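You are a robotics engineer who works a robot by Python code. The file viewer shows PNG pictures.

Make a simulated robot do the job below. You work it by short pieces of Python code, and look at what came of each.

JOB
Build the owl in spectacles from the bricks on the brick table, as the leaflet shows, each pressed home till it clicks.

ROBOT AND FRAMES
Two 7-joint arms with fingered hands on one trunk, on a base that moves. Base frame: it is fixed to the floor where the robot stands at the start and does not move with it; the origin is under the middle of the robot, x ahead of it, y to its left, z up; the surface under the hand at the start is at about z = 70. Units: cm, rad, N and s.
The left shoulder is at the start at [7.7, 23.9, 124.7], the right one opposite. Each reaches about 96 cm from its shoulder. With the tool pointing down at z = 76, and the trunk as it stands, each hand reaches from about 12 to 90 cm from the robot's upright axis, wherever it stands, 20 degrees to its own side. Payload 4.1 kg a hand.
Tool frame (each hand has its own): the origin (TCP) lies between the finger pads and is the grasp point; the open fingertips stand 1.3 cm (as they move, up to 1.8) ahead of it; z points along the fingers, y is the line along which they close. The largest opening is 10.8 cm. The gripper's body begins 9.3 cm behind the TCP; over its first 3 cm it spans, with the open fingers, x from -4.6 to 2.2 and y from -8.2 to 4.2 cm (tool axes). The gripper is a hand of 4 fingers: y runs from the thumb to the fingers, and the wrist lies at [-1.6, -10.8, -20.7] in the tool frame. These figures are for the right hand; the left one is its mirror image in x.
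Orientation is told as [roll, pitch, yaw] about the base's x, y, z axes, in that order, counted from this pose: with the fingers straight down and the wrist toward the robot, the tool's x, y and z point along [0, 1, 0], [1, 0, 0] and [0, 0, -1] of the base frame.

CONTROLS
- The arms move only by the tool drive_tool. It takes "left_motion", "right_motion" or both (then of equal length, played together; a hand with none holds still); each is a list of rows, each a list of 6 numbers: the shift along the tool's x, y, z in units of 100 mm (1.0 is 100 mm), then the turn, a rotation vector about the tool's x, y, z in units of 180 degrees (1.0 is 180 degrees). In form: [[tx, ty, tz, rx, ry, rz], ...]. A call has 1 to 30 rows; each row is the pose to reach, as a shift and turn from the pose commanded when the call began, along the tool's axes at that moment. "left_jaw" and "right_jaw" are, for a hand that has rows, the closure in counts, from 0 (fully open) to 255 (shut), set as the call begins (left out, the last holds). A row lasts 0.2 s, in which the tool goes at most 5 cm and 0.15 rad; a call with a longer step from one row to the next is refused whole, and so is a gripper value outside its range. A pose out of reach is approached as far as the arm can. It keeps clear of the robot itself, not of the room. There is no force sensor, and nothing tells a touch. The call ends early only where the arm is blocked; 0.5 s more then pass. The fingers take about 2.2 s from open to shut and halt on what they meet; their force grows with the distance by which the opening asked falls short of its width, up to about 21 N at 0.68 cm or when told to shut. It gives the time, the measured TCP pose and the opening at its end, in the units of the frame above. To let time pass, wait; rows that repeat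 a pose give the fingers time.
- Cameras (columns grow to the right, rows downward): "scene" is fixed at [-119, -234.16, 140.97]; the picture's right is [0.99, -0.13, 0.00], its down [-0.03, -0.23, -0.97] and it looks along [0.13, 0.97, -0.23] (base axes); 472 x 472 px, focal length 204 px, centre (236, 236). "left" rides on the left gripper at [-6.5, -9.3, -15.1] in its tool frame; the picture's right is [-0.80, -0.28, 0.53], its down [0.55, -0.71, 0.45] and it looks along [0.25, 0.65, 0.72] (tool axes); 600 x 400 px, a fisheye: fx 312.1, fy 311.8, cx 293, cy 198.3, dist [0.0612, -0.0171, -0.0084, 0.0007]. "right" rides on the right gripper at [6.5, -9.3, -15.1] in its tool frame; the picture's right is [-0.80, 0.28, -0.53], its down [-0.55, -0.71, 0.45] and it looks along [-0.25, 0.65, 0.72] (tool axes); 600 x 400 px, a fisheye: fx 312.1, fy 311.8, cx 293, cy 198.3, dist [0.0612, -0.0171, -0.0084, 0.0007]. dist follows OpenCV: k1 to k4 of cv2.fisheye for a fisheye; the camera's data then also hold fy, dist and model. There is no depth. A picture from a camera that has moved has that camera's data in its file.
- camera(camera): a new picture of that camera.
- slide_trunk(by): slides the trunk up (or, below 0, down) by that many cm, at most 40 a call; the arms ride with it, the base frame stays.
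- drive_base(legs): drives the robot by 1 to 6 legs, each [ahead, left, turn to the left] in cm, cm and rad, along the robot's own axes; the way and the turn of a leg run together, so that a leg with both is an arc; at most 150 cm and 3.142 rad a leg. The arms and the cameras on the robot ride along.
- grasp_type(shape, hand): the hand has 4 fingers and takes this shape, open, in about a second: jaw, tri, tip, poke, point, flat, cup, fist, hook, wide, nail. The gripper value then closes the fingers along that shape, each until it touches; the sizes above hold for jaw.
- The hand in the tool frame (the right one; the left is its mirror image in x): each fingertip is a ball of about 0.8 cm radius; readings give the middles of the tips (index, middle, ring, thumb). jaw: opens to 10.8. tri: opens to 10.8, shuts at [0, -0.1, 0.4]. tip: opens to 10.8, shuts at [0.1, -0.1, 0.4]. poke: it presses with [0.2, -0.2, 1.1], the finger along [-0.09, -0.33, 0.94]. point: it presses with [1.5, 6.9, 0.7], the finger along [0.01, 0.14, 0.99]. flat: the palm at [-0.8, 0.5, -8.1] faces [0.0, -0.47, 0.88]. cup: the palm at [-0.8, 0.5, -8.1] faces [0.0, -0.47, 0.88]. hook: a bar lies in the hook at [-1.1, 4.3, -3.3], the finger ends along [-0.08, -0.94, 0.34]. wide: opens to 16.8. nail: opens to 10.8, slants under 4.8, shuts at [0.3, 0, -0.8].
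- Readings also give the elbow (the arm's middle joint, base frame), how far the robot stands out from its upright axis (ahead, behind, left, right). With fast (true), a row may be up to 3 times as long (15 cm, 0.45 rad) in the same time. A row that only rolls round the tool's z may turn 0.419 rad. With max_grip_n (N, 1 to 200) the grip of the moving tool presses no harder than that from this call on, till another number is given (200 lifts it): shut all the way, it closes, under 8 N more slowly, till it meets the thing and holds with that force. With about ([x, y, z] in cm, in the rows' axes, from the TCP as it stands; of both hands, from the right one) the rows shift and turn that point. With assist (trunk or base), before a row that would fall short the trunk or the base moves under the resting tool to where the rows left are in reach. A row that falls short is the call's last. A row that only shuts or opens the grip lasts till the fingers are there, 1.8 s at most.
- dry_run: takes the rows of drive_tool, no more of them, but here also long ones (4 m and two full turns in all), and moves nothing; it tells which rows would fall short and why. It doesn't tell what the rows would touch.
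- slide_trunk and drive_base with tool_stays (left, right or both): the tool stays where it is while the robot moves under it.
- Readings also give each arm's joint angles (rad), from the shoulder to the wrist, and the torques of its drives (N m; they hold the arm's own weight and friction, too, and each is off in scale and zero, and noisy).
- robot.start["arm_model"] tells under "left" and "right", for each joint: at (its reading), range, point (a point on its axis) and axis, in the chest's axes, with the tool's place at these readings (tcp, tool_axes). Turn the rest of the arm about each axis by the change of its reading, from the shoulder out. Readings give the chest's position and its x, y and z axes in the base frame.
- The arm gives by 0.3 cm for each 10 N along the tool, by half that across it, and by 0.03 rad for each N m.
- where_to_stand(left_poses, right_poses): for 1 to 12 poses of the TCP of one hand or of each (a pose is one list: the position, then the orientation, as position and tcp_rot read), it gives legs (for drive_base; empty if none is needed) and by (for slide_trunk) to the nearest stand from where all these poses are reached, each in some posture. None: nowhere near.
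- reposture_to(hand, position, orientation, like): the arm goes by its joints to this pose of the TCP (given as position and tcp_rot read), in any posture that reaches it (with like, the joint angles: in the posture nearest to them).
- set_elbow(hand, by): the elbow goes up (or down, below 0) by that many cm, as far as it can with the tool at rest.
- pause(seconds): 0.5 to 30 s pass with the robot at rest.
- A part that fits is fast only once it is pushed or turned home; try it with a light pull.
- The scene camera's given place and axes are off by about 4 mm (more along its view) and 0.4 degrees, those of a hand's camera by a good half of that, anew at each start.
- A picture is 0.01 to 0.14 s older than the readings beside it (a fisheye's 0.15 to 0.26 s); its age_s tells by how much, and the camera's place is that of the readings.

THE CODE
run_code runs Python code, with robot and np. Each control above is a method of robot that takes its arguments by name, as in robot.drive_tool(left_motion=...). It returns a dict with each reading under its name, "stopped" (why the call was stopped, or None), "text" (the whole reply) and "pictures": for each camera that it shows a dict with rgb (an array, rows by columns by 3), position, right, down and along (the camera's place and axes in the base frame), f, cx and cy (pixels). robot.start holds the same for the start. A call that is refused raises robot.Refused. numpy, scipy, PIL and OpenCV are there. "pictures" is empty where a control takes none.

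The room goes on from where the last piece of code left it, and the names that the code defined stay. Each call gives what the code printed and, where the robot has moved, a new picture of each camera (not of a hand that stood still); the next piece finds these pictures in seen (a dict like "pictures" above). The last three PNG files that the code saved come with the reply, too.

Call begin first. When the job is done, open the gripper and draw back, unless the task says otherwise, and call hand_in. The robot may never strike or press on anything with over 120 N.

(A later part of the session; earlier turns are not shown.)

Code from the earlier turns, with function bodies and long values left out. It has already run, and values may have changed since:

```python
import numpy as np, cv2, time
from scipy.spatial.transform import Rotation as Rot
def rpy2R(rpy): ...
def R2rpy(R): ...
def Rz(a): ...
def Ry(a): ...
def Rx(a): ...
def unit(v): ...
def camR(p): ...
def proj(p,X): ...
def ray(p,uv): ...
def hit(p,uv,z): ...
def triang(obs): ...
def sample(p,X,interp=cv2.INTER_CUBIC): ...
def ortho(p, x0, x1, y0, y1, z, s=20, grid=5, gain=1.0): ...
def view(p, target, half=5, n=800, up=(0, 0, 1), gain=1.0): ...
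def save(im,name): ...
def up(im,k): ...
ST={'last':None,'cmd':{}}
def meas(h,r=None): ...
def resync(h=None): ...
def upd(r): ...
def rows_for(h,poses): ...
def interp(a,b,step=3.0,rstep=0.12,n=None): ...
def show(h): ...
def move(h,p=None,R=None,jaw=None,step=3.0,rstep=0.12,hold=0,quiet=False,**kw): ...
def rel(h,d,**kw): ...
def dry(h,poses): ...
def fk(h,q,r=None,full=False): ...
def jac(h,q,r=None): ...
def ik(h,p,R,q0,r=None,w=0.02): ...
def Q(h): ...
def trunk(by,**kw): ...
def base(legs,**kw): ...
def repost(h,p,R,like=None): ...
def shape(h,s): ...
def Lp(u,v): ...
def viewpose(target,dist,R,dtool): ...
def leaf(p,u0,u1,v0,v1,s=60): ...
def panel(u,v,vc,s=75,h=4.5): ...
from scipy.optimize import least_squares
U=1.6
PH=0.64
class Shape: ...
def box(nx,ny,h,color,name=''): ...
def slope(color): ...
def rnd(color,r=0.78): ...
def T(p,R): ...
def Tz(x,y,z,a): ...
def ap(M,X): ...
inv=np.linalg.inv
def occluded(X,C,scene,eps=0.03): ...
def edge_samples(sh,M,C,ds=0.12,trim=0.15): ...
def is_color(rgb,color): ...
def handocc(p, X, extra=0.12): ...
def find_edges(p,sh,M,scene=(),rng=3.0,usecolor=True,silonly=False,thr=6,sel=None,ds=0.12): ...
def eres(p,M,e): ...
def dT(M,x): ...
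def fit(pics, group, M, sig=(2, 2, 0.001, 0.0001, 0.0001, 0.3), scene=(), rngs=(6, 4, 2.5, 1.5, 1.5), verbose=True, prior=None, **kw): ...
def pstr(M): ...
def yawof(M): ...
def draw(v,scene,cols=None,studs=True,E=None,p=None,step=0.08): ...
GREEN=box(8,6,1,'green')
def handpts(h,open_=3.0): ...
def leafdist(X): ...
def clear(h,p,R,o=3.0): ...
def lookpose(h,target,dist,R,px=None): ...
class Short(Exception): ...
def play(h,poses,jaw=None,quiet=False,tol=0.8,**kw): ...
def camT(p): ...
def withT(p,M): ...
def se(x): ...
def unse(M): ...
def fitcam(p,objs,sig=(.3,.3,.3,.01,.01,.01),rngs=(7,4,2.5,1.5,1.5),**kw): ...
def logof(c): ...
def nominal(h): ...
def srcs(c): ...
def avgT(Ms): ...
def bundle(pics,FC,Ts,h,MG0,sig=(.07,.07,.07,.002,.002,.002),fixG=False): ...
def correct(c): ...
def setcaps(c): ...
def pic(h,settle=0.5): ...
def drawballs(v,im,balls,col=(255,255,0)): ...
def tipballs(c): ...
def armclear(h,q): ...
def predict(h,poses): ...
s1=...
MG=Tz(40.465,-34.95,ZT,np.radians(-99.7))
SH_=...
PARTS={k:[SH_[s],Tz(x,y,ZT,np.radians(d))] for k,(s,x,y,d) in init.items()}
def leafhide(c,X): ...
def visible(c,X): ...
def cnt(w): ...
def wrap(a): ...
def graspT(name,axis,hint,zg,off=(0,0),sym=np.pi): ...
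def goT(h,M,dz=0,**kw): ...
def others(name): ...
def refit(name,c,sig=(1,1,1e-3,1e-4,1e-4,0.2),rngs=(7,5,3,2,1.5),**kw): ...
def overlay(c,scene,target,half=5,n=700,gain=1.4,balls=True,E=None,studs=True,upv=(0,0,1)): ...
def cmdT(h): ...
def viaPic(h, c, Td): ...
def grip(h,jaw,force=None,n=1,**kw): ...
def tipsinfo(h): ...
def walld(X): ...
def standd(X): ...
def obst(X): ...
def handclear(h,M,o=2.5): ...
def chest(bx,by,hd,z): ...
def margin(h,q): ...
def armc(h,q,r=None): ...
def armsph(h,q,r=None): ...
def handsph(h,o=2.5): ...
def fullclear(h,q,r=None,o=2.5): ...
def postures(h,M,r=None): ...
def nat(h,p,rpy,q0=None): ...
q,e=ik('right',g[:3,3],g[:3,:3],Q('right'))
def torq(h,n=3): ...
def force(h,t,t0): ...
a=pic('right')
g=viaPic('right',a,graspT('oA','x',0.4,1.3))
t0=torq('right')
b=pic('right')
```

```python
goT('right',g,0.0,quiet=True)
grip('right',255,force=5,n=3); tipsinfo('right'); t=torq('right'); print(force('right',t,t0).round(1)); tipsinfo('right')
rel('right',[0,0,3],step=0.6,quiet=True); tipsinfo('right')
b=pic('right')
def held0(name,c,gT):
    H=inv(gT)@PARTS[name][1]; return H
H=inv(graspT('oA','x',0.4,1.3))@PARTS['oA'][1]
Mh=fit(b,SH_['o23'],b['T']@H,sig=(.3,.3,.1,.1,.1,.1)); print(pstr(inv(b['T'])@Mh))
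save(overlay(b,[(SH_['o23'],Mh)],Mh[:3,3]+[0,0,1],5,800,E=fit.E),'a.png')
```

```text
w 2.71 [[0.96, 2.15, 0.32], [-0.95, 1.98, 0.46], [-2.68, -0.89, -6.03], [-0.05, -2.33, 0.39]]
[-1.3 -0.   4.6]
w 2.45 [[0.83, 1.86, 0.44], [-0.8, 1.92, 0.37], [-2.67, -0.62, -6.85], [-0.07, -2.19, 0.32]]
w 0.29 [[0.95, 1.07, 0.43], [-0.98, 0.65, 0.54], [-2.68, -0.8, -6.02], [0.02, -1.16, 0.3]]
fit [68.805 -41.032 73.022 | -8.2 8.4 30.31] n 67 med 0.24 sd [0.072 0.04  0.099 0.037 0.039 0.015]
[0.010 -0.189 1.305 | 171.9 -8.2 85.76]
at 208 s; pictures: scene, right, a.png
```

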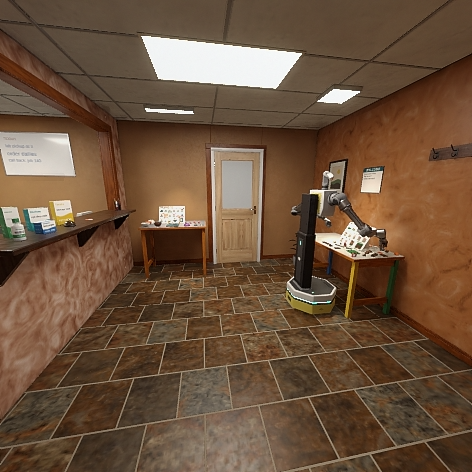

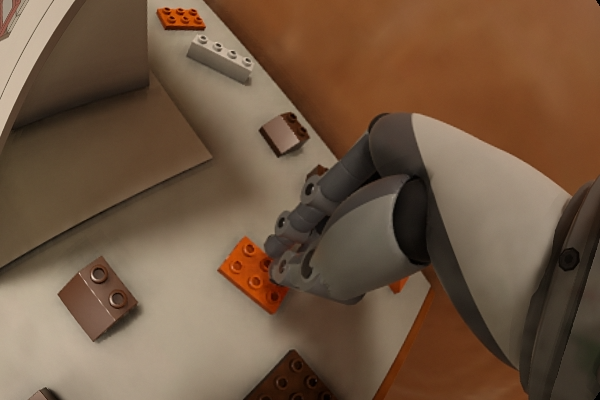

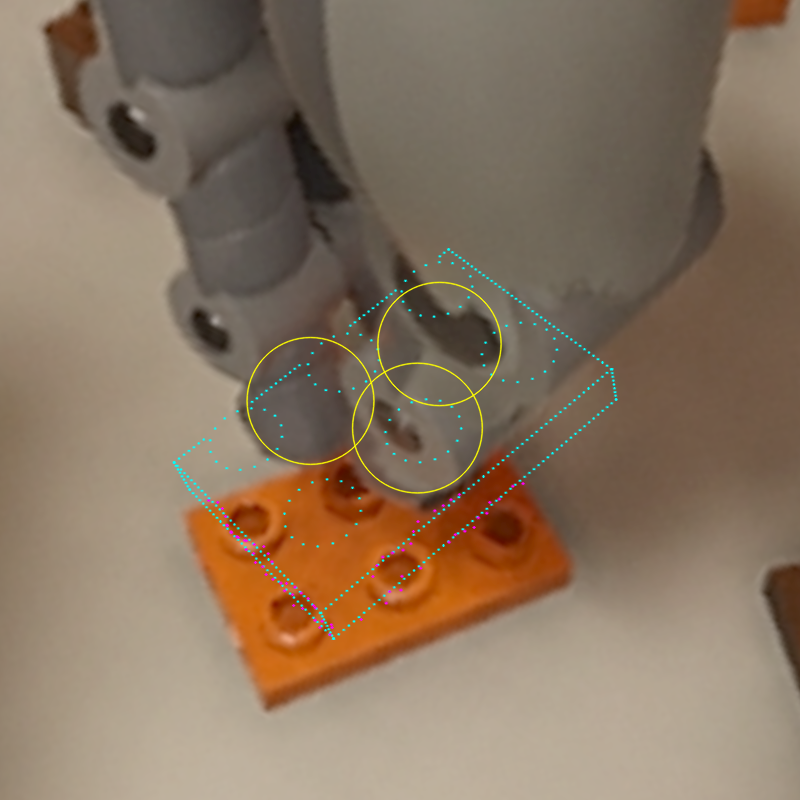

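```python
rel('right',[0,0,3],quiet=True); grip('right',cnt(3.0),force=200)
a=pic('right'); refit('oA',a,rngs=(10,7,5,3,2,1.5))
move('right',[60,-52,86],quiet=True)
move('right',[48,-50,85],[0,0,0.9],quiet=True)
RL=rpy2R([0,-1.1,-0.3]); pL=lookpose('left',[48,-50,84.5],19,RL,(500,200)); print(pL,clear('left',pL,RL))
print(dry('left',[([40,0,92],[0,-0.5,-0.2]),([42,-20,90],RL),(pL,RL)]))
```

```text
fit [68.852 -40.670 70.000 | 0.0 -0.0 15.46] n 144 med 0.11 sd [0.006 0.009 0.001 0.    0.    0.004]
[ 51.06082644 -38.54819711  87.816531  ] (8.3, 80.9)
every row is in reach
left fingertips at the last pose, as now bent (base frame): [[49.7, -38.9, 89.6], [45.8, -35.7, 90.0], [45.6, -33.9, 89.9], [48.8, -38.7, 91.3]]
at 213 s; pictures: scene, right
```

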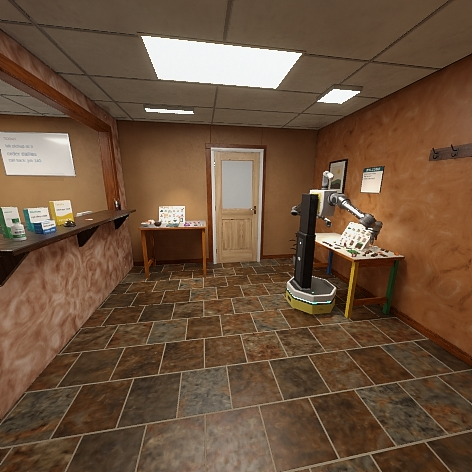

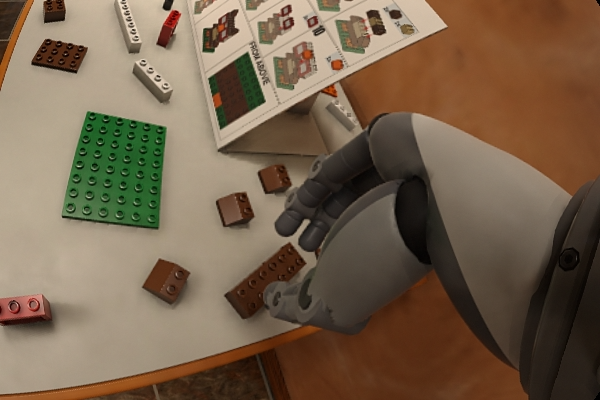

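```python
move('left',[40,0,92],[0,-0.5,-0.2],quiet=True); move('left',[42,-20,90],RL,quiet=True); move('left',pL+[-1,1,-1],RL)
print(Q('left'),np.round(fullclear('left',Q('left')),1))
def sideview(d,a,half=4.5,s=55):
    Tt=a['T']; ys=half-(np.arange(int(2*half*s))+.5)/s; zs=-3.5+(np.arange(int(6*s))+.5)/s
    X=ap(Tt,np.stack(np.broadcast_arrays(0*ys[None],ys[None],zs[:,None]),-1).reshape(-1,3)).reshape(len(zs),len(ys),3)
    im=np.ascontiguousarray((255*(sample(d,X)/255.)**(1/1.7)).astype(np.uint8))
    for y in range(-4,5):
        for z in range(-3,3): cv2.drawMarker(im,(int((half-y)*s),int((z+3.5)*s)),(0,255,255) if (y or z) else (255,0,0),cv2.MARKER_CROSS,6,1)
    for t in a['tips'][[0,3]]: cv2.circle(im,(int((half-t[1])*s),int((t[2]+3.5)*s)),int(.8*s),(255,255,0),1,cv2.LINE_AA)
    return im
ims=[]
for shp,w in [('tri',3.0),('tri',4.6),('nail',6.0),('nail',4.5),('nail',3.2),('nail',1.5)]:
    if ST['last']['right_shape']!=shp: shape('right',shp)
    grip('right',cnt(w),n=3); a=pic('right'); d=pic('left',0); print(shp,w,end=' '); tipsinfo('right'); ims.append(sideview(d,a))
print(ap(inv(a['T']),d['position']))
save(np.vstack([np.hstack(ims[:3]),np.hstack(ims[3:])]),'a.png')
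```

```text
{"left joints allow a turn about the tool's z of": [4.712, -0.175]}
left t=220 p [ 50.04 -37.47  86.8 ] rpy [0.003, -1.1, -0.304] err [-0.02  0.08 -0.02] [ 0.001 -0.    -0.001] w 0.0
[ 0.012 -0.045 -0.939  1.312 -2.11  -0.75   2.105] [ 9.4 17.  34.6 76.8]
tri 3.0 w 3.06 [[0.91, 2.33, 0.52], [-0.95, 2.16, 0.37], [-2.69, -0.73, -5.95], [-0.08, -2.3, 0.31]]
tri 4.6 w 4.61 [[0.85, 3.14, 0.43], [-0.95, 3.0, 0.38], [-2.69, -0.73, -5.95], [-0.31, -3.05, 0.34]]
nail 6.0 w 6.0 [[-0.01, 3.81, -0.22], [-0.99, -0.36, -5.1], [-2.69, -0.73, -5.95], [-0.36, -3.82, -0.31]]
nail 4.5 w 4.57 [[0.03, 2.95, -0.79], [-0.98, -0.45, -4.96], [-2.69, -0.73, -5.95], [-0.1, -3.1, -0.92]]
nail 3.2 w 3.19 [[0.13, 2.5, -0.69], [-0.92, -0.45, -5.11], [-2.69, -0.73, -5.95], [0.04, -2.35, -0.89]]
nail 1.5 w 1.44 [[0.18, 1.55, -0.71], [-0.91, -0.39, -5.15], [-2.69, -0.73, -5.95], [0.14, -1.44, -0.88]]
[20.4839586  -1.12918275 -0.49801091]
at 234 s; pictures: scene, right, left, a.png
```

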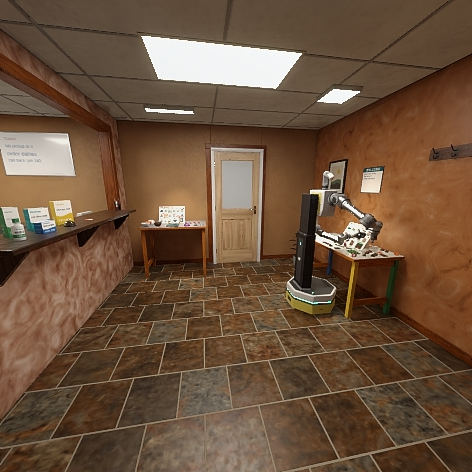

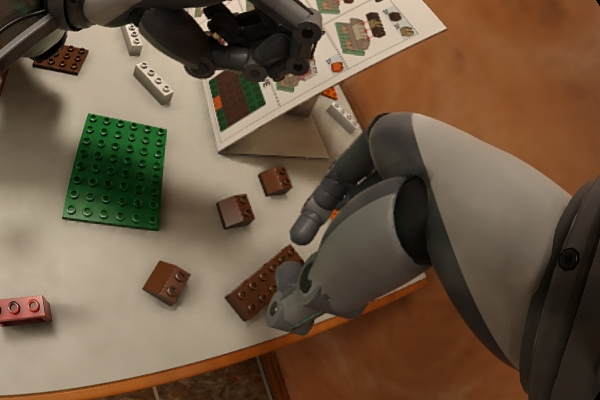

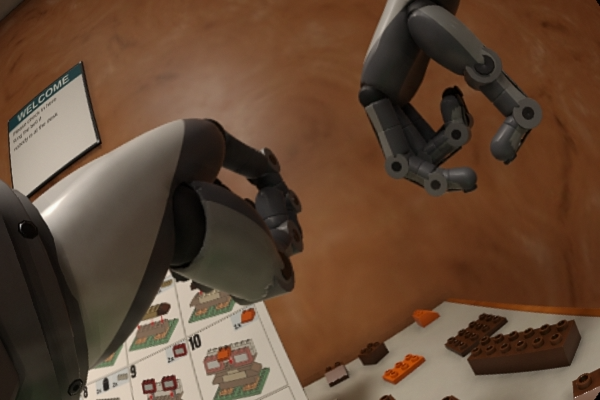

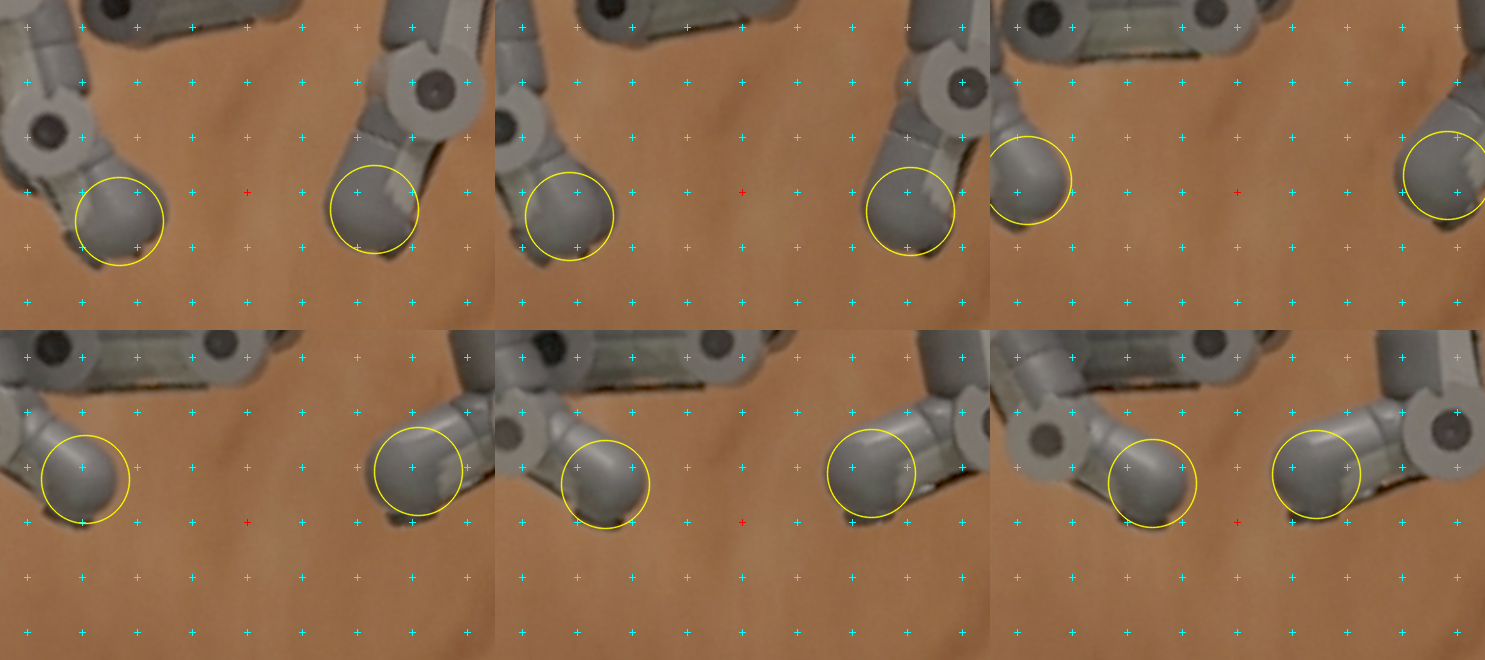

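```python
move('left',[44,-20,95],RL,quiet=True); move('left',[42,5,94],[0,-0.5,-0.2],quiet=True); nat('left',[42,24,86],[0,0,0],[-0.4,0.98,-0.18,2.27,0.4,-0.96,0.67])
def fz(h,t0,n=2): return force(h,torq(h,n),t0)
def touchdown(h,g,dzs,thr=2.0,t0=None,verbose=True):
    t0=torq(h,2) if t0 is None else t0
    for dz in dzs:
        goT(h,g,dz,quiet=True,step=1); F=fz(h,t0,1)
        if verbose: print('dz %.2f z %.2f'%(dz,meas(h)[0][2]),F.round(1))
        if F[2]>thr: break
    return dz,t0
g=graspT('oA','x',0.4,0.0)@T([-0.08,0,0],np.eye(3))
move('right',[60,-50,84],g[:3,:3],jaw=cnt(4.2),quiet=True)
goT('right',g,3.5,quiet=True); print(Q('right'),np.round(fullclear('right',Q('right')),1))
a=pic('right'); refit('oA',a); tipsinfo('right')
g=viaPic('right',a,graspT('oA','x',0.4,0.0)@T([-0.08,0,0],np.eye(3)))
goT('right',g,0.7,step=1,quiet=True)
dz,t0=touchdown('right',g,[0.3,0.15,0.05,-0.05,-0.15,-0.25])
b=pic('right')
grip('right',255,force=5,n=3); tipsinfo('right'); print(fz('right',t0).round(1)); tipsinfo('right')
c=pic('right')
rel('right',[0,0,2.4],step=0.6,quiet=True); tipsinfo('right')
d=pic('right')
save(np.hstack([overlay(x,[],ap(x['T'],[0,0,-0.5]),4.5,500,balls=False) for x in(b,c,d)]),'a.png')
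```

```text
nat [-0.42  0.98 -0.17  2.27  0.4  -0.95  0.67] 0.0
None [-0.435  0.977 -0.161  2.278  0.394 -0.949  0.665] [-1.44, 35.04, 109.03]
left t=240 p [42.03 23.97 86.  ] rpy [0.001, 0.001, 0.0] err [0. 0. 0.] [0. 0. 0.] w 0.0
[ 0.417  0.483 -0.703  1.422  0.351 -0.859  0.492] [ 4.4 12.  12.5 88.5]
fit [68.959 -40.816 70.000 | 0.0 -0.0 15.51] n 110 med 0.07 sd [0.006 0.008 0.001 0.    0.    0.004]
w 4.14 [[0.12, 2.93, -0.69], [-0.91, -0.39, -5.15], [-2.69, -0.73, -5.95], [-0.14, -2.87, -0.89]]
dz 0.30 z 70.12 [ 0.2  0.1 -0.1]
dz 0.15 z 70.01 [-0.8  0.3  3.4]
w 2.8 [[0.25, 2.02, -0.82], [-0.88, -0.43, -6.02], [-2.71, -0.68, -6.84], [0.06, -2.15, -0.89]]
[-1.2 -0.3  3.2]
w 2.8 [[0.19, 2.0, -0.87], [-0.94, -0.26, -6.2], [-2.66, -0.62, -6.89], [0.06, -2.15, -0.89]]
w 2.52 [[0.24, 2.0, -0.78], [-0.94, -0.26, -6.2], [-2.66, -0.62, -6.89], [0.01, -2.06, -0.86]]
at 255 s; pictures: scene, right, left, a.png
```

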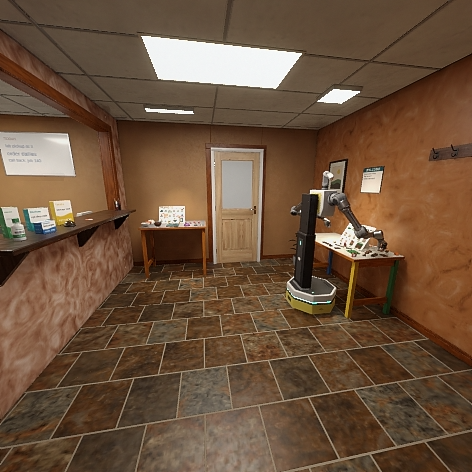

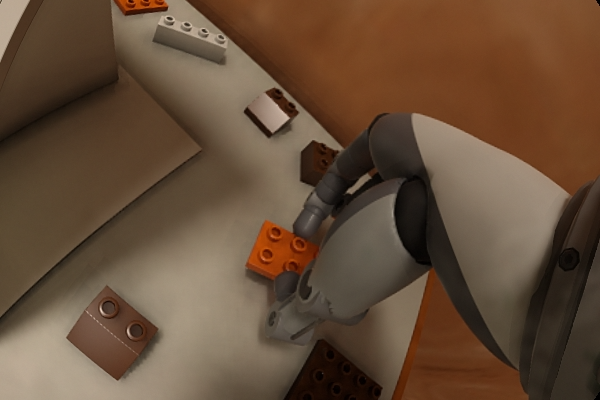

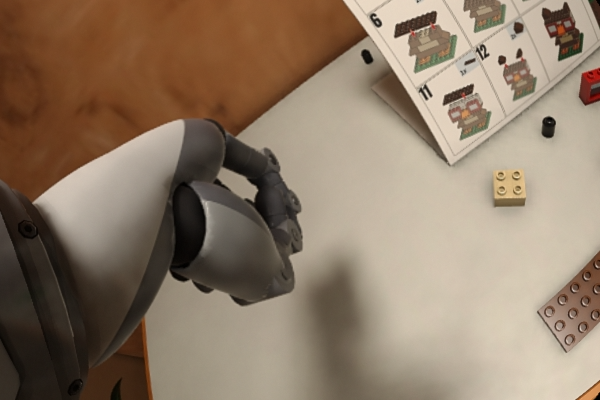

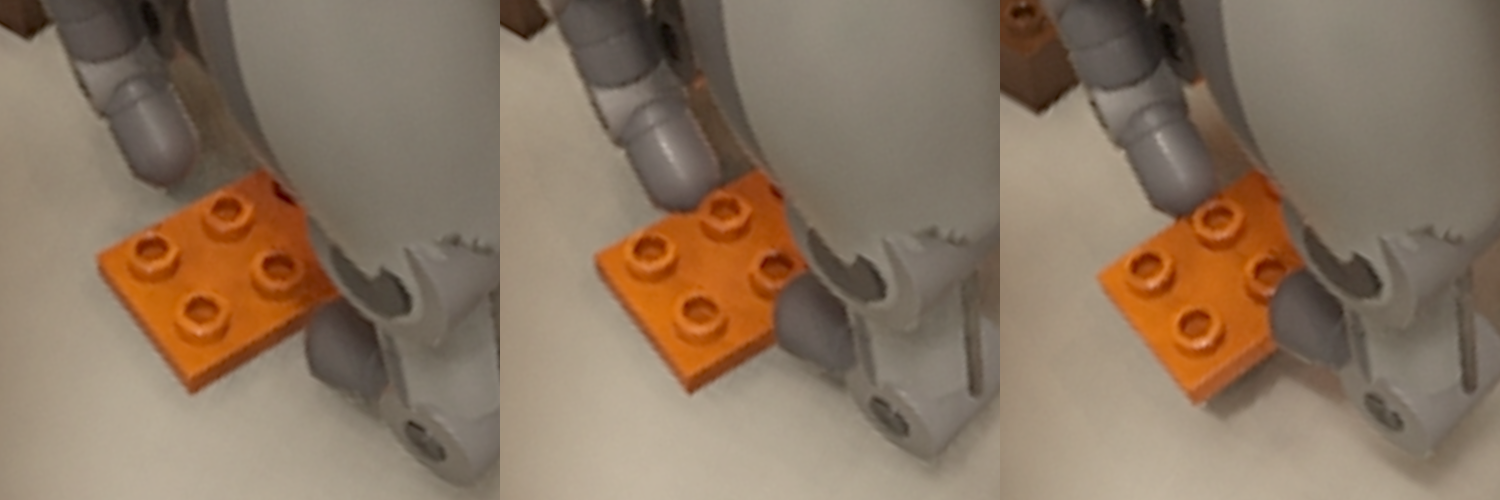

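```python
def setcaps(c):
    Tt=c['T']; tips=c['tips']; caps=[]; nail=tips[3][2]<-0.4 and tips[3][1]<0
    for k in range(3):
        t=tips[k]
        if t[2]<-4: continue
        j=t+(np.array([0,1.9,-0.9]) if nail else np.array([0,1.3,-1.6]))
        for s in np.linspace(0,1,5): caps.append((ap(Tt,t+s*(j-t)),0.76+0.2*s))
        for s in np.linspace(0,1,6): caps.append((ap(Tt,j+s*np.array([0,0.8,-3.5])),1.0))
    t=tips[3]; j=t+(np.array([0,-2.4,-0.9]) if nail else np.array([0,-1.1,-2.2]))
    for s in np.linspace(0,1,6): caps.append((ap(Tt,t+s*(j-t)),0.85+0.35*s))
    for s in np.linspace(0,1,7): caps.append((ap(Tt,j+s*np.array([0,-0.2,-3.8])),1.15+0.3*s))
    c['caps']=caps
    m=np.zeros((400,600),np.uint8); P=np.array([(300,285),(307,258),(314,234),(338,200),(365,170),(365,110),(600,100),(600,400),(400,400),(380,345),(300,345)])
    if c['hand']=='left': P[:,0]=586-P[:,0]; P[:,0]=np.where(P[:,0]<0,0,P[:,0])
    cv2.fillPoly(m,[P.astype(np.int32)],1); c['mask']=m
def cell(i,j,lev,yaw=0): return Tz((i-3.5)*U,(j-2.5)*U,lev*PH,yaw)
ASM=[('green',GREEN,np.eye(4))]
def asm(M=None): M=MG if M is None else M; return [(s,M@L) for n,s,L in ASM]
correct(d)
Hh=inv(graspT('oA','x',0.4,0.05)@T([-0.08,0,0],np.eye(3)))@PARTS['oA'][1]
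Mh=fit(d,SH_['o23'],d['T']@Hh@se([0,0,0,0.1,0,0]),sig=(.15,.15,.1,.3,.3,.1),rngs=(7,5,3,2,1.5,1.5)); Hh=inv(d['T'])@Mh; print(pstr(Hh))
save(overlay(d,[(SH_['o23'],Mh)],Mh[:3,3],4,600,E=fit.E),'a.png')
rel('right',[0,0,6],step=1.5,quiet=True); move('right',[60,-48,82],step=2,quiet=True); move('right',[52,-42,82],step=2,quiet=True)
base([[-12,0,0]]); tipsinfo('right')
YM=yawof(MG)+np.pi/2
tgt=MG@cell(1.5,2,1)
move('right',tgt[:3,3]+[0,0,5],[0,0,YM+np.pi/2],step=2,rstep=0.1); print(Q('right'),np.round(fullclear('right',Q('right')),1)); tipsinfo('right')
RL=rpy2R([0,-0.9,-0.3]); pL=lookpose('left',tgt[:3,3]+[0,0,2],22,RL,(500,200)); print(pL,clear('left',pL,RL))
print(dry('left',[([32,0,88],[0,-0.5,-0.2]),(pL+[0,0,5],RL),(pL,RL)]))
```

```text
fit [68.347 -40.402 72.339 | 28.0 2.9 13.83] n 66 med 0.55 sd [0.071 0.077 0.087 0.042 0.019 0.021]
[0.571 -0.322 0.192 | -151.7 -2.8 91.29]
None [-9.91, -19.93, -0.001] [29.85, 24.12, 85.92] [39.8, -41.98, 81.79]
w 2.44 [[0.24, 2.0, -0.78], [-0.94, -0.26, -6.2], [-2.66, -0.62, -6.89], [0.01, -2.06, -0.86]]
{"right joints allow a turn about the tool's z of": [2.269, -4.014]}
right t=265 p [ 40.07 -31.77  75.7 ] rpy [0.004, 0.001, 1.399] err [-0.15 -0.11  0.06] [-0.     0.004 -0.003] w 2.34
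[ 0.548  0.789 -1.114  1.854  1.091 -0.78  -0.421] [11.5 20.3 41.4 92.1]
w 2.34 [[0.25, 1.95, -0.68], [-0.94, -0.26, -6.2], [-2.66, -0.62, -6.89], [0.01, -2.06, -0.86]]
[ 41.53920134 -18.78838648  76.84128605] (9.7, 72.9)
every row is in reach
left fingertips at the last pose, as now bent (base frame): [[40.4, -19.4, 78.8], [36.8, -16.3, 80.1], [36.6, -14.5, 80.2], [40.0, -19.5, 80.8]]
at 265 s; pictures: scene, right, left, a.png
```

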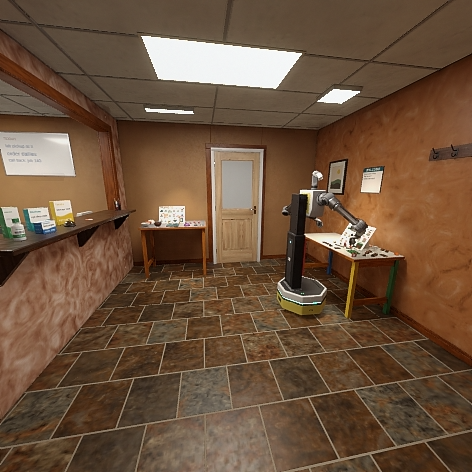

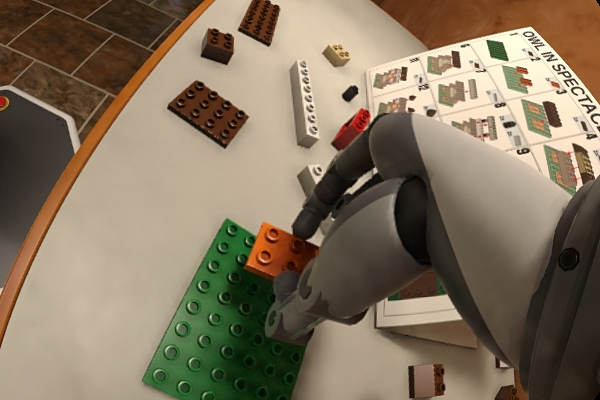

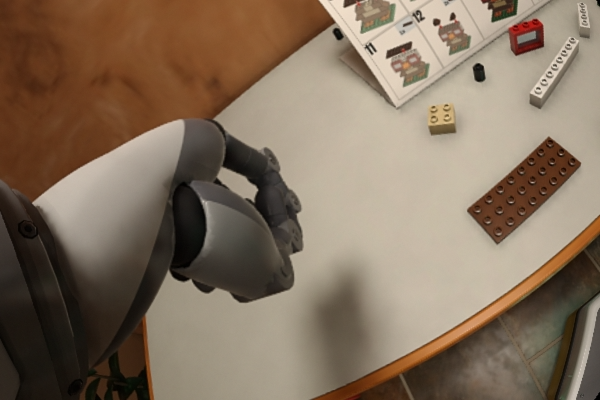

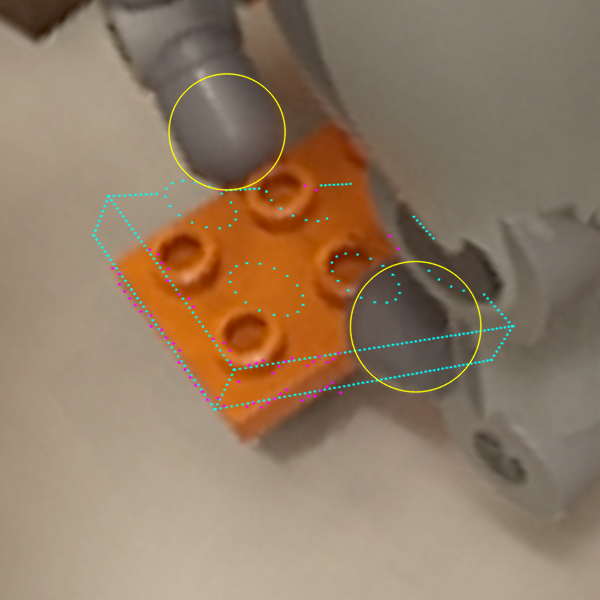

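```python
move('left',[32,0,88],[0,-0.5,-0.2],quiet=True); move('left',pL+[-2,2,7],RL,quiet=True); print(Q('left'),ST['last']['left_elbow'],np.round(fullclear('left',Q('left')),1))
move('left',pL+[-2,1,3],RL,quiet=True); print(Q('left'),ST['last']['left_elbow'],np.round(fullclear('left',Q('left')),1))
a=pic('right'); b=pic('left',0); tipsinfo('right')
X=ap(a['T'],[0,0,0])
save(np.hstack([overlay(a,[],X,4.5,700,balls=False),overlay(b,[],X,4.5,700,balls=False)]),'a.png')
```

```text
[-0.147  0.304 -0.693  1.669 -1.869 -0.401  2.056] [-6.34, 13.48, 92.29] [15.4 21.2 43.9 78.2]
[-0.089  0.314 -0.759  1.534 -1.972 -0.501  2.215] [-4.34, 14.13, 92.0] [13.6 22.6 44.  74.8]
w 2.34 [[0.19, 1.9, -0.65], [-0.94, -0.26, -6.2], [-2.66, -0.62, -6.89], [0.01, -2.12, -0.77]]
at 272 s; pictures: scene, left, a.png
```

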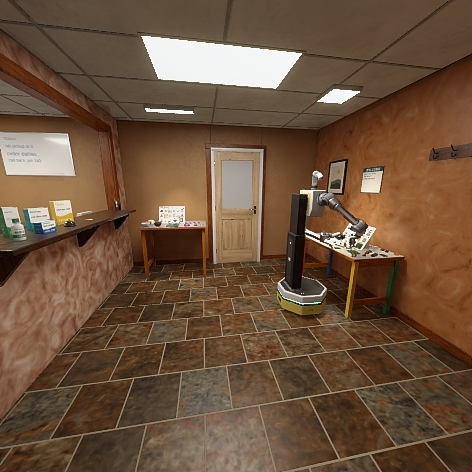

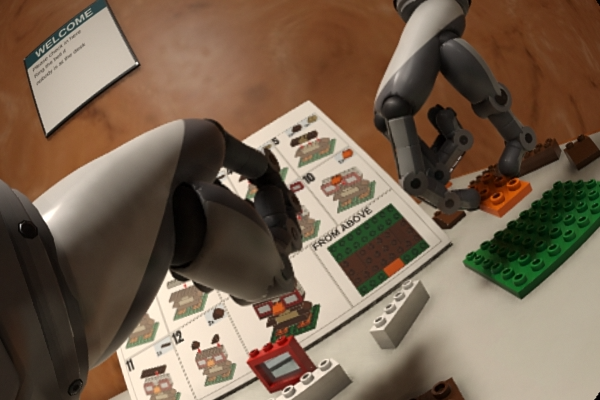

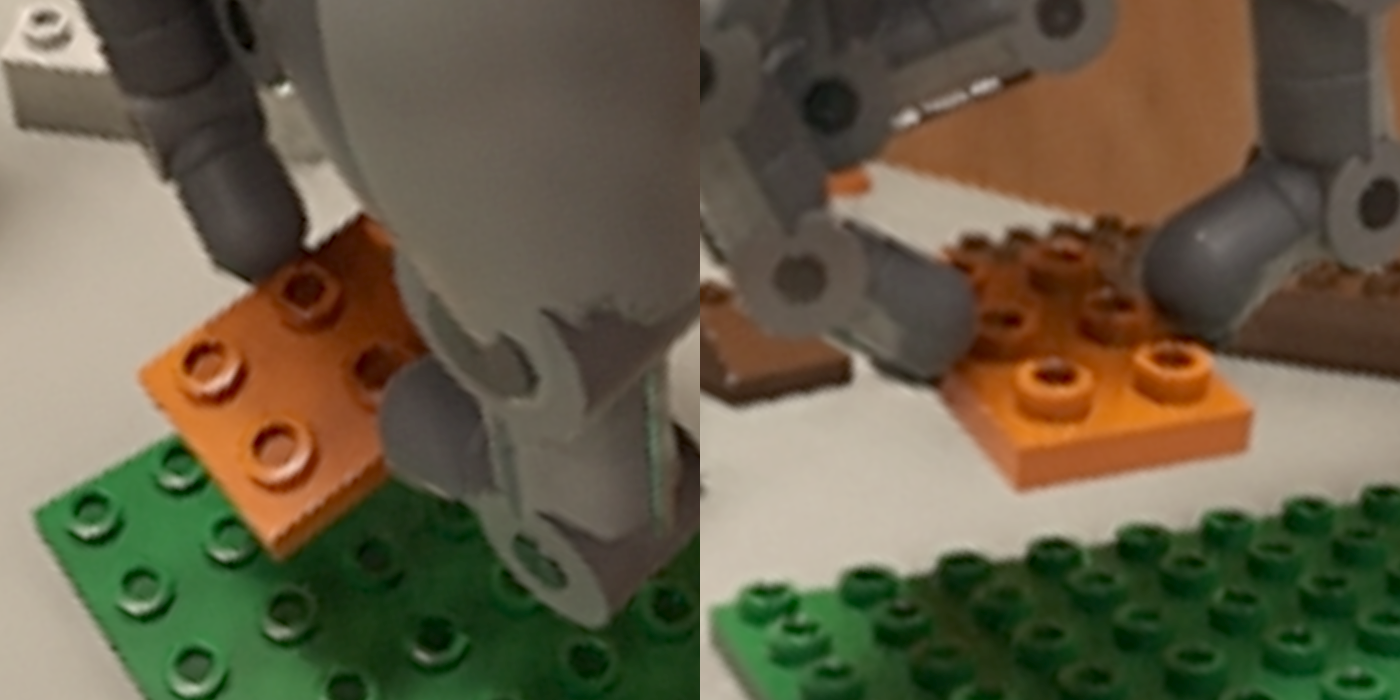

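```python
def score(pics,sh,M,scene=()):
    s=0
    for p in pics:
        e=find_edges(p,sh,M,scene,rng=1.5); r=eres(p,M,e)
        if len(r): s+=(e['w']*np.exp(-(r/e['w']/0.6)**2)).sum()
    return s
def mfit(pics,sh,M,spread,n=8,scene=(),sig=(.3,.3,.3,.15,.15,.15),seed=0,**kw):
    rs=np.random.RandomState(seed); best=None
    for i in range(n):
        M0=M if i==0 else dT(M,rs.randn(6)*np.array(spread))
        try: M1=fit(pics,sh,M0,sig=sig,scene=scene,rngs=(5,3,2,1.5),verbose=False,**kw)
        except Exception as ex: continue
        sc=score(pics,sh,M1,scene)
        if best is None or sc>best[0]: best=(sc,M1)
    return fit(pics,sh,best[1],sig=sig,scene=scene,rngs=(2,1.5,1.5),**kw)
def anchor(c,objs=None,held=(),sig=(.12,.12,.12,.002,.002,.002),rngs=(5,3,2,1.5),verbose=True):
    # re-place the camera of picture c on the model as built
    objs=objs or asm(); C0=camT(c); x=np.zeros(6); sig=np.array(sig)
    for rg in rngs:
        q=withT(c,C0@se(x)); E=[(M,find_edges(q,s,M,objs[:i]+objs[i+1:]+list(held),rng=rg)) for i,(s,M) in enumerate(objs)]
        def f(x):
            q=withT(c,C0@se(x)); r=np.concatenate([eres(q,M,e) for M,e in E]); cc=max(0.35,rg/5)
            return np.r_[np.sign(r)*cc*np.sqrt(np.log1p((r/cc)**2)),x/sig*1.0]
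        s=least_squares(f,x,x_scale=sig); x=s.x
    D=C0@se(x)@inv(C0); q=withT(c,C0@se(x)); q['T']=D@c['T']; q['caps']=[(ap(D,cc),r) for cc,r in c['caps']]; q['E']=[(q,None,e) for M,e in E]
    if verbose: print(' anchor',c['hand'],'shift at model',np.round(ap(D,MG[:3,3]+[0,0,2])-MG[:3,3]-[0,0,2],3),'rot',np.degrees(Rot.from_matrix(D[:3,:3]).as_rotvec()).round(2),'n',len(s.fun)-6,'med %.2f'%np.median(np.abs(s.fun[:-6])))
    return q
def addcaps(b,a): b['caps']=list(b['caps'])+list(a['caps']); return b
Hh=inv(graspT('oA','x',0.4,0.05)@T([-0.08,0,0],np.eye(3)))@PARTS['oA'][1]
Mh=a['T']@T([0,0,0.4],np.eye(3))@Hh
addcaps(b,a)
a2=anchor(a,held=[(SH_['o23'],Mh)]); b2=anchor(b,held=[(SH_['o23'],Mh)])
t=time.time(); Mh=mfit([a2,b2],SH_['o23'],Mh,(.1,.1,.15,.08,.08,.04),n=10); print(time.time()-t)
Hh=inv(a2['T'])@Mh; print('hand',pstr(Hh),'model',pstr(inv(MG)@Mh))
sc=asm()+[(SH_['o23'],Mh)]
save(np.hstack([overlay(a2,sc,X-[0,0,2],7,750,balls=False),overlay(b2,sc,X-[0,0,2],7,750,balls=False)]),'a.png')
```

```text
anchor right shift at model [-0.059 -0.106 -0.01 ] rot [-0.01  0.02 -0.13] n 135 med 0.14
 anchor left shift at model [ 0.097  0.338 -0.059] rot [0.03 0.02 0.13] n 305 med 0.19
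fit [40.307 -31.536 75.287 | -13.1 0.8 81.92] n 145 med 0.17 sd [0.01  0.02  0.021 0.007 0.01  0.009]
3.7492618560791016
hand [-0.174 0.396 0.520 | 166.6 -0.7 88.13] model [-3.338 -0.731 5.287 | -13.1 0.8 -178.38]
at 272 s; pictures: a.png
```

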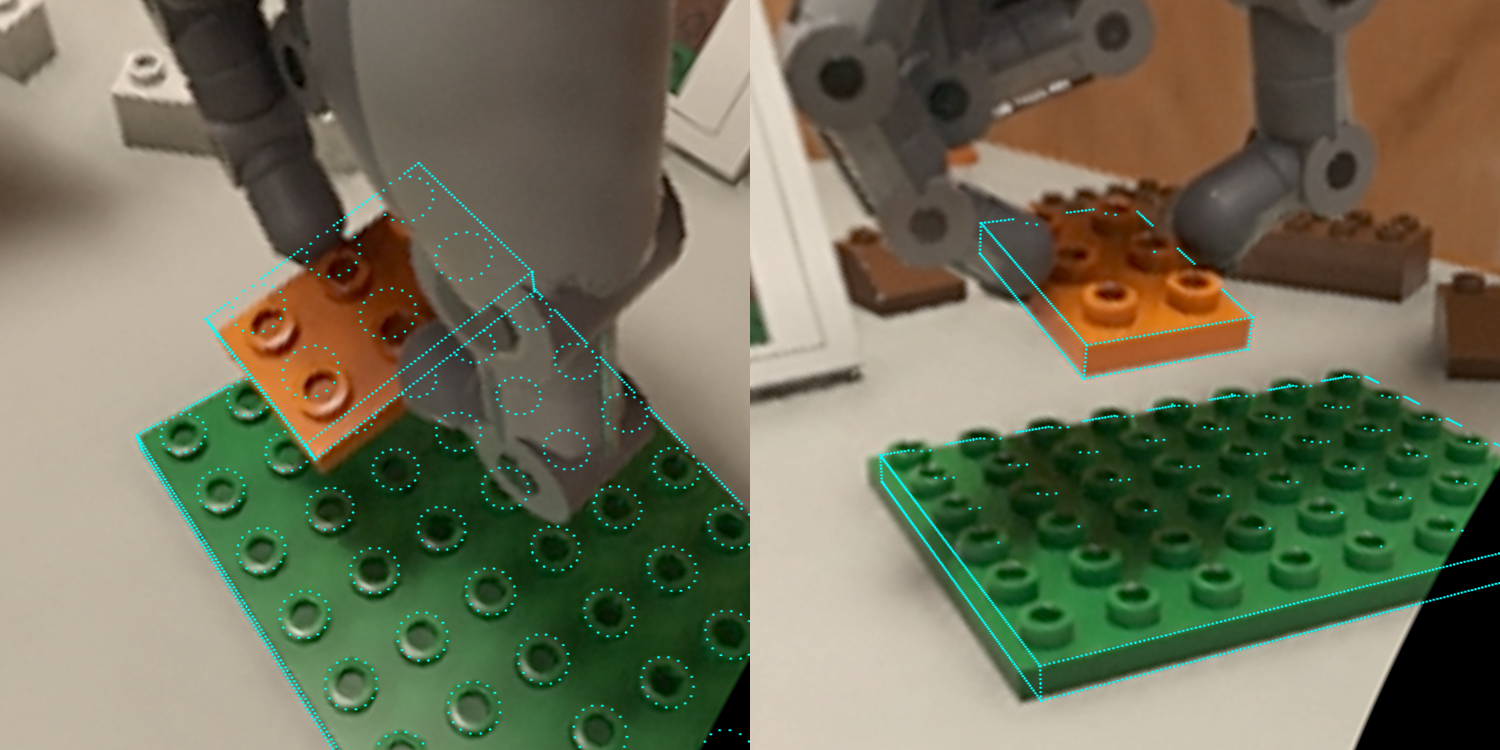

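```python
s2=s1.replace("if silonly: ok&=K[:,1]==1","if silonly or rng>2.1: ok&=K[:,1]==1")
s2=s2.replace("inn=np.zeros_like(pk); inn[:,7:]=is_color(prof[:,:-7],sh.color); pk&=inn","ic=is_color(prof,sh.color); inn=np.zeros_like(pk); inn[:,7:]=ic[:,:-7]; pk&=inn\n        if rng>2.1 and sh.color!='white':\n            out=np.zeros_like(pk); out[:,:-9]=ic[:,9:]; pk&=~out")
open('lib4b.py','w').write(s2); exec(s2)
def is_color(rgb,color):
    r,g,b=[rgb[...,i].astype(float)+1 for i in range(3)]
    if color=='green': return (g>1.08*r)&(g>1.15*b)
    if color=='orange': return (r>1.45*g)&(r>2.0*b)&(r>60)
    if color=='red': return (r>1.7*g)&(r>1.9*b)
    if color=='brown': return (r>1.3*g)&(r>1.5*b)&(r<170)
    if color=='tan': return (r>1.55*b)&(r<1.45*g)&(r>g)
    if color=='black': return (r<55)&(g<50)
    return np.ones(r.shape,bool)
Mh=a['T']@T([0,0,0.4],np.eye(3))@Hh0 if 'Hh0' in dir() else None
Hh0=inv(graspT('oA','x',0.4,0.05)@T([-0.08,0,0],np.eye(3)))@PARTS['oA'][1]; Mh=a['T']@T([0,0,0.4],np.eye(3))@Hh0
a2=anchor(a,held=[(SH_['o23'],Mh)]); b2=anchor(b,held=[(SH_['o23'],Mh)])
Mh=mfit([a2,b2],SH_['o23'],Mh,(.1,.1,.15,.08,.08,.04),n=10)
Hh=inv(a2['T'])@Mh; print('hand',pstr(Hh),'model',pstr(inv(MG)@Mh))
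sc=asm()+[(SH_['o23'],Mh)]
save(np.hstack([overlay(a2,sc,X-[0,0,2],7,750,balls=False),overlay(b2,sc,X-[0,0,2],7,750,balls=False)]),'a.png')
```

```text
anchor right shift at model [-0.07  -0.108 -0.001] rot [-0.02  0.01 -0.14] n 187 med 0.18
 anchor left shift at model [-0.02   0.04  -0.016] rot [-0.    0.05  0.09] n 328 med 0.15
fit [40.239 -31.862 75.319 | -13.3 1.0 81.76] n 165 med 0.19 sd [0.009 0.018 0.02  0.006 0.009 0.009]
hand [-0.174 0.067 0.496 | 166.4 -1.0 88.28] model [-3.006 -0.743 5.319 | -13.3 1.0 -178.54]
at 272 s; pictures: a.png
```

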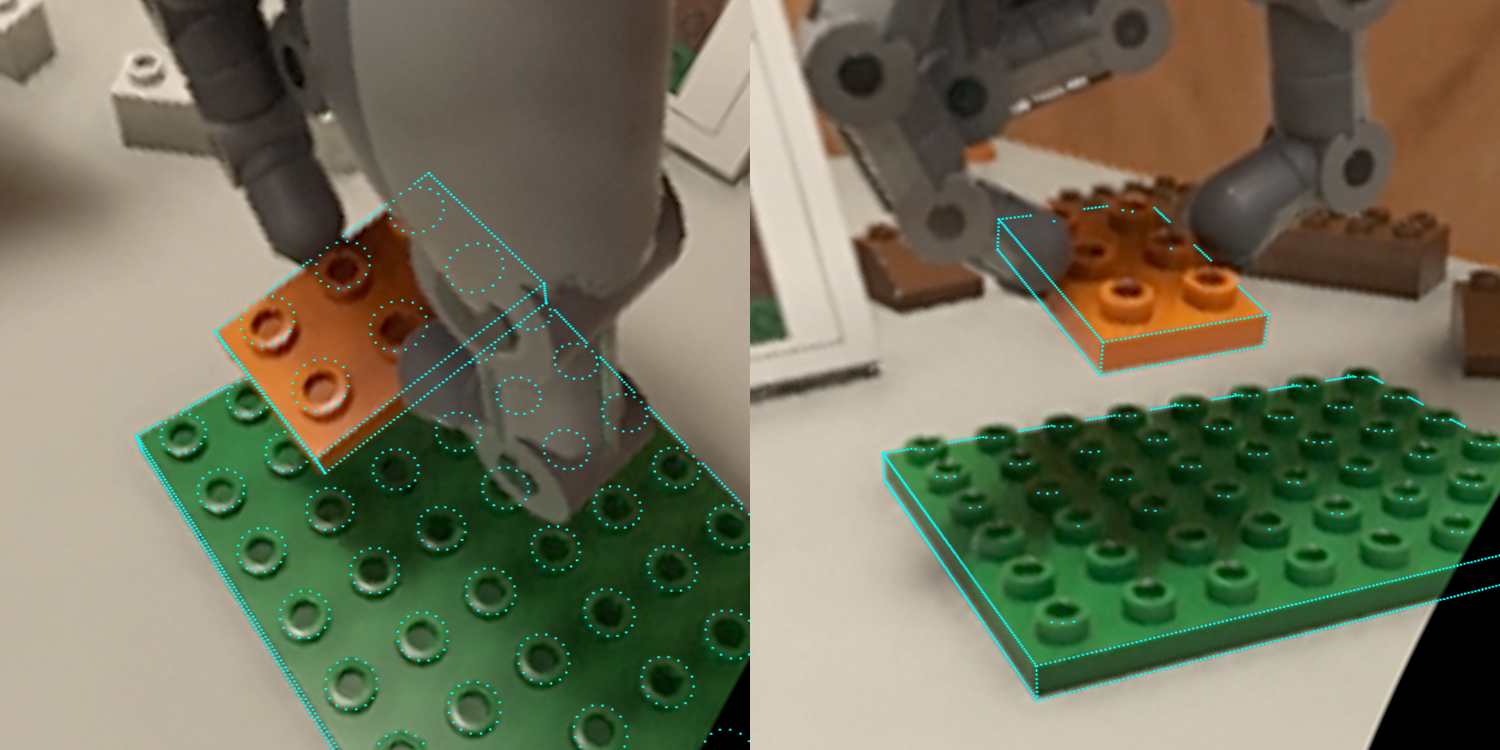

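```python
class Job: pass
J=Job()
def setjob(name,L,H,sym=2):
    J.name=name; J.sh=PARTS[name][0]; J.H=H
    Mh=T(*meas('right'))@H; d=wrap(yawof(Mh)-yawof(MG@L)); k=np.round(d/(2*np.pi/sym)) if sym>1 else 0
    J.L=L@Tz(0,0,0,k*2*np.pi/sym)
def measure(n=1,show_=False,half=5,sig=(.15,.15,.15,.06,.06,.04),useleft=True):
    a=pic('right'); Mh=a['T']@J.H; P=[anchor(a,held=[(J.sh,Mh)],verbose=show_)]
    if useleft:
        b=addcaps(pic('left',0),a); P.append(anchor(b,held=[(J.sh,Mh)],verbose=show_))
    Mh=P[0]['T']@J.H
    Mh=mfit(P,J.sh,Mh,(.07,.07,.1,.03,.03,.02),n=n,scene=asm(),sig=sig) if n>1 else fit(P,J.sh,Mh,scene=asm(),sig=sig,rngs=(4,2.5,2,1.5,1.5),verbose=show_)
    J.Mh=Mh; J.P=P; Hn=inv(P[0]['T'])@Mh; J.dH=unse(inv(J.H)@Hn); J.H=Hn
    E=inv(MG@J.L)@Mh; Em=MG[:3,:3].T@(Mh[:3,3]-(MG@J.L)[:3,3]); rv=np.degrees(MG[:3,:3].T@Rot.from_matrix(Mh[:3,:3]@(MG@J.L)[:3,:3].T).as_rotvec())
    J.err=Em; J.rot=rv
    print('  off XYZ',Em.round(3),'rot deg',rv.round(1),'| in hand',pstr(Hn),'n',sum(len(e['X']) for _,_,e in fit.E))
    if show_: showjob(half)
def showjob(half=5,name='a.png',n=700,lines=True):
    sc=asm()+[(J.sh,J.Mh)] if lines else []
    save(np.hstack([overlay(p,sc,J.Mh[:3,3]+[0,0,0.3],half,n,balls=False,studs=False) for p in J.P]),name)
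def aim(hgt,step=1.0,off=(0,0),tilt=True):
    Md=MG@T([off[0],off[1],hgt],np.eye(3))@J.L; D=Md@inv(J.Mh)
    if not tilt:
        D=T(Md[:3,3],np.eye(3))@Tz(0,0,0,wrap(yawof(Md)-yawof(J.Mh)))@T(-J.Mh[:3,3],np.eye(3))
    goT('right',D@cmdT('right'),step=step,rstep=0.06,quiet=True); J.Mh=D@J.Mh
setjob('oA',cell(1.5,2,1),Hh); J.Mh=Mh
aim(2.0); measure(n=3)
aim(0.9); measure()
aim(0.7); measure(show_=True)
```

```text
fit [40.201 -31.537 72.606 | -0.4 0.0 80.29] n 176 med 0.23 sd [0.008 0.012 0.012 0.006 0.006 0.006]
  off XYZ [-0.119 -0.035  1.966] rot deg [ 0.4 -0.  -0. ] | in hand [-0.169 0.026 0.474 | 166.2 -1.1 88.60] n 176
  off XYZ [ 0.032 -0.031  0.897] rot deg [-0.   0.4  0.1] | in hand [-0.190 0.009 0.521 | 166.0 -0.7 88.39] n 142
 anchor right shift at model [ 0.042 -0.106  0.05 ] rot [-0.03 -0.02 -0.04] n 102 med 0.09
 anchor left shift at model [-0.016  0.018 -0.025] rot [0.01 0.06 0.07] n 267 med 0.18
fit [40.254 -31.682 71.290 | 0.1 0.6 80.91] n 136 med 0.20 sd [0.009 0.014 0.016 0.007 0.007 0.007]
  off XYZ [0.014 0.042 0.65 ] rot deg [-0.1 -0.6  0.6] | in hand [-0.175 -0.018 0.466 | 166.2 -1.4 88.07] n 136
at 277 s; pictures: scene, right, a.png
```

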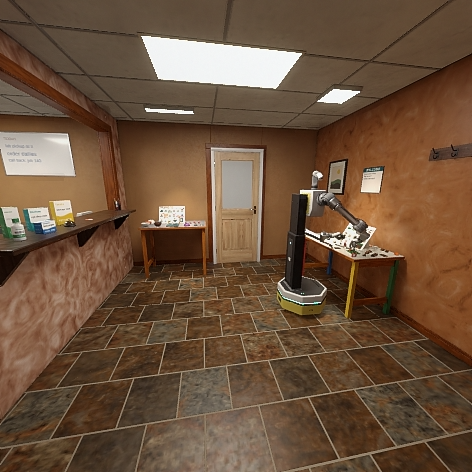

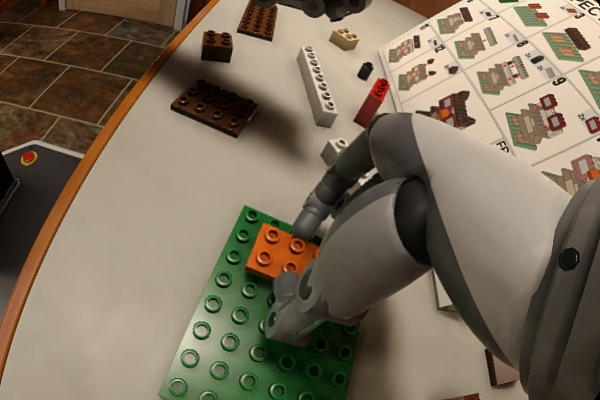

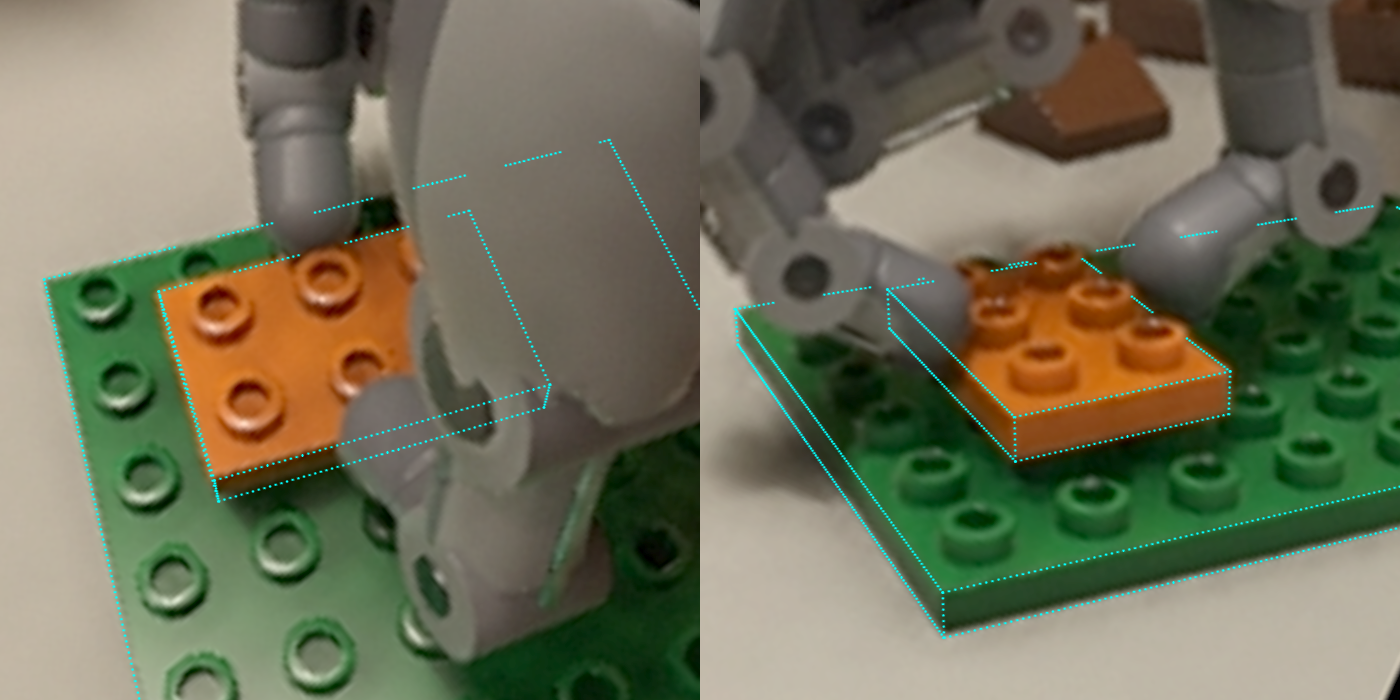

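```python
aim(0.6,off=(0,0.015)); t0=torq('right',3)
for i in range(6):
    rel('right',[0,0,-0.1],quiet=True); F=fz('right',t0,2); print('cmd h %.2f'%(0.5-0.1*i),F.round(1),end=' '); measure()
    if F[2]>5: break
showjob(4)
```

```text
cmd h 0.50 [-0.   0.1 -0.3]   off XYZ [0.073 0.043 0.563] rot deg [0.2 0.3 0.2] | in hand [-0.179 -0.022 0.506 | 166.3 -1.1 87.79] n 143
cmd h 0.40 [ 0.  -0.  -0.1]   off XYZ [0.115 0.045 0.424] rot deg [0.4 0.1 0.4] | in hand [-0.178 -0.023 0.491 | 166.1 -1.3 87.73] n 139
cmd h 0.30 [-0.1  0.3  2.4]   off XYZ [0.13  0.049 0.392] rot deg [0.1 0.5 0.7] | in hand [-0.180 -0.019 0.492 | 166.4 -1.0 87.37] n 136
cmd h 0.20 [-0.1  0.2  2.1]   off XYZ [0.016 0.045 0.314] rot deg [-0.2  0.2  0.1] | in hand [-0.176 -0.029 0.469 | 166.7 -1.1 87.95] n 137
cmd h 0.10 [-1.1 -0.7  4.5]   off XYZ [0.017 0.048 0.303] rot deg [-0.3  0.1  0.1] | in hand [-0.177 -0.038 0.453 | 166.7 -1.3 88.04] n 136
cmd h 0.00 [-1.5 -1.3  5.4]   off XYZ [0.015 0.048 0.298] rot deg [-0.3  0.   0.2] | in hand [-0.172 -0.052 0.434 | 166.8 -1.3 87.93] n 134
at 292 s; pictures: scene, right, a.png
```

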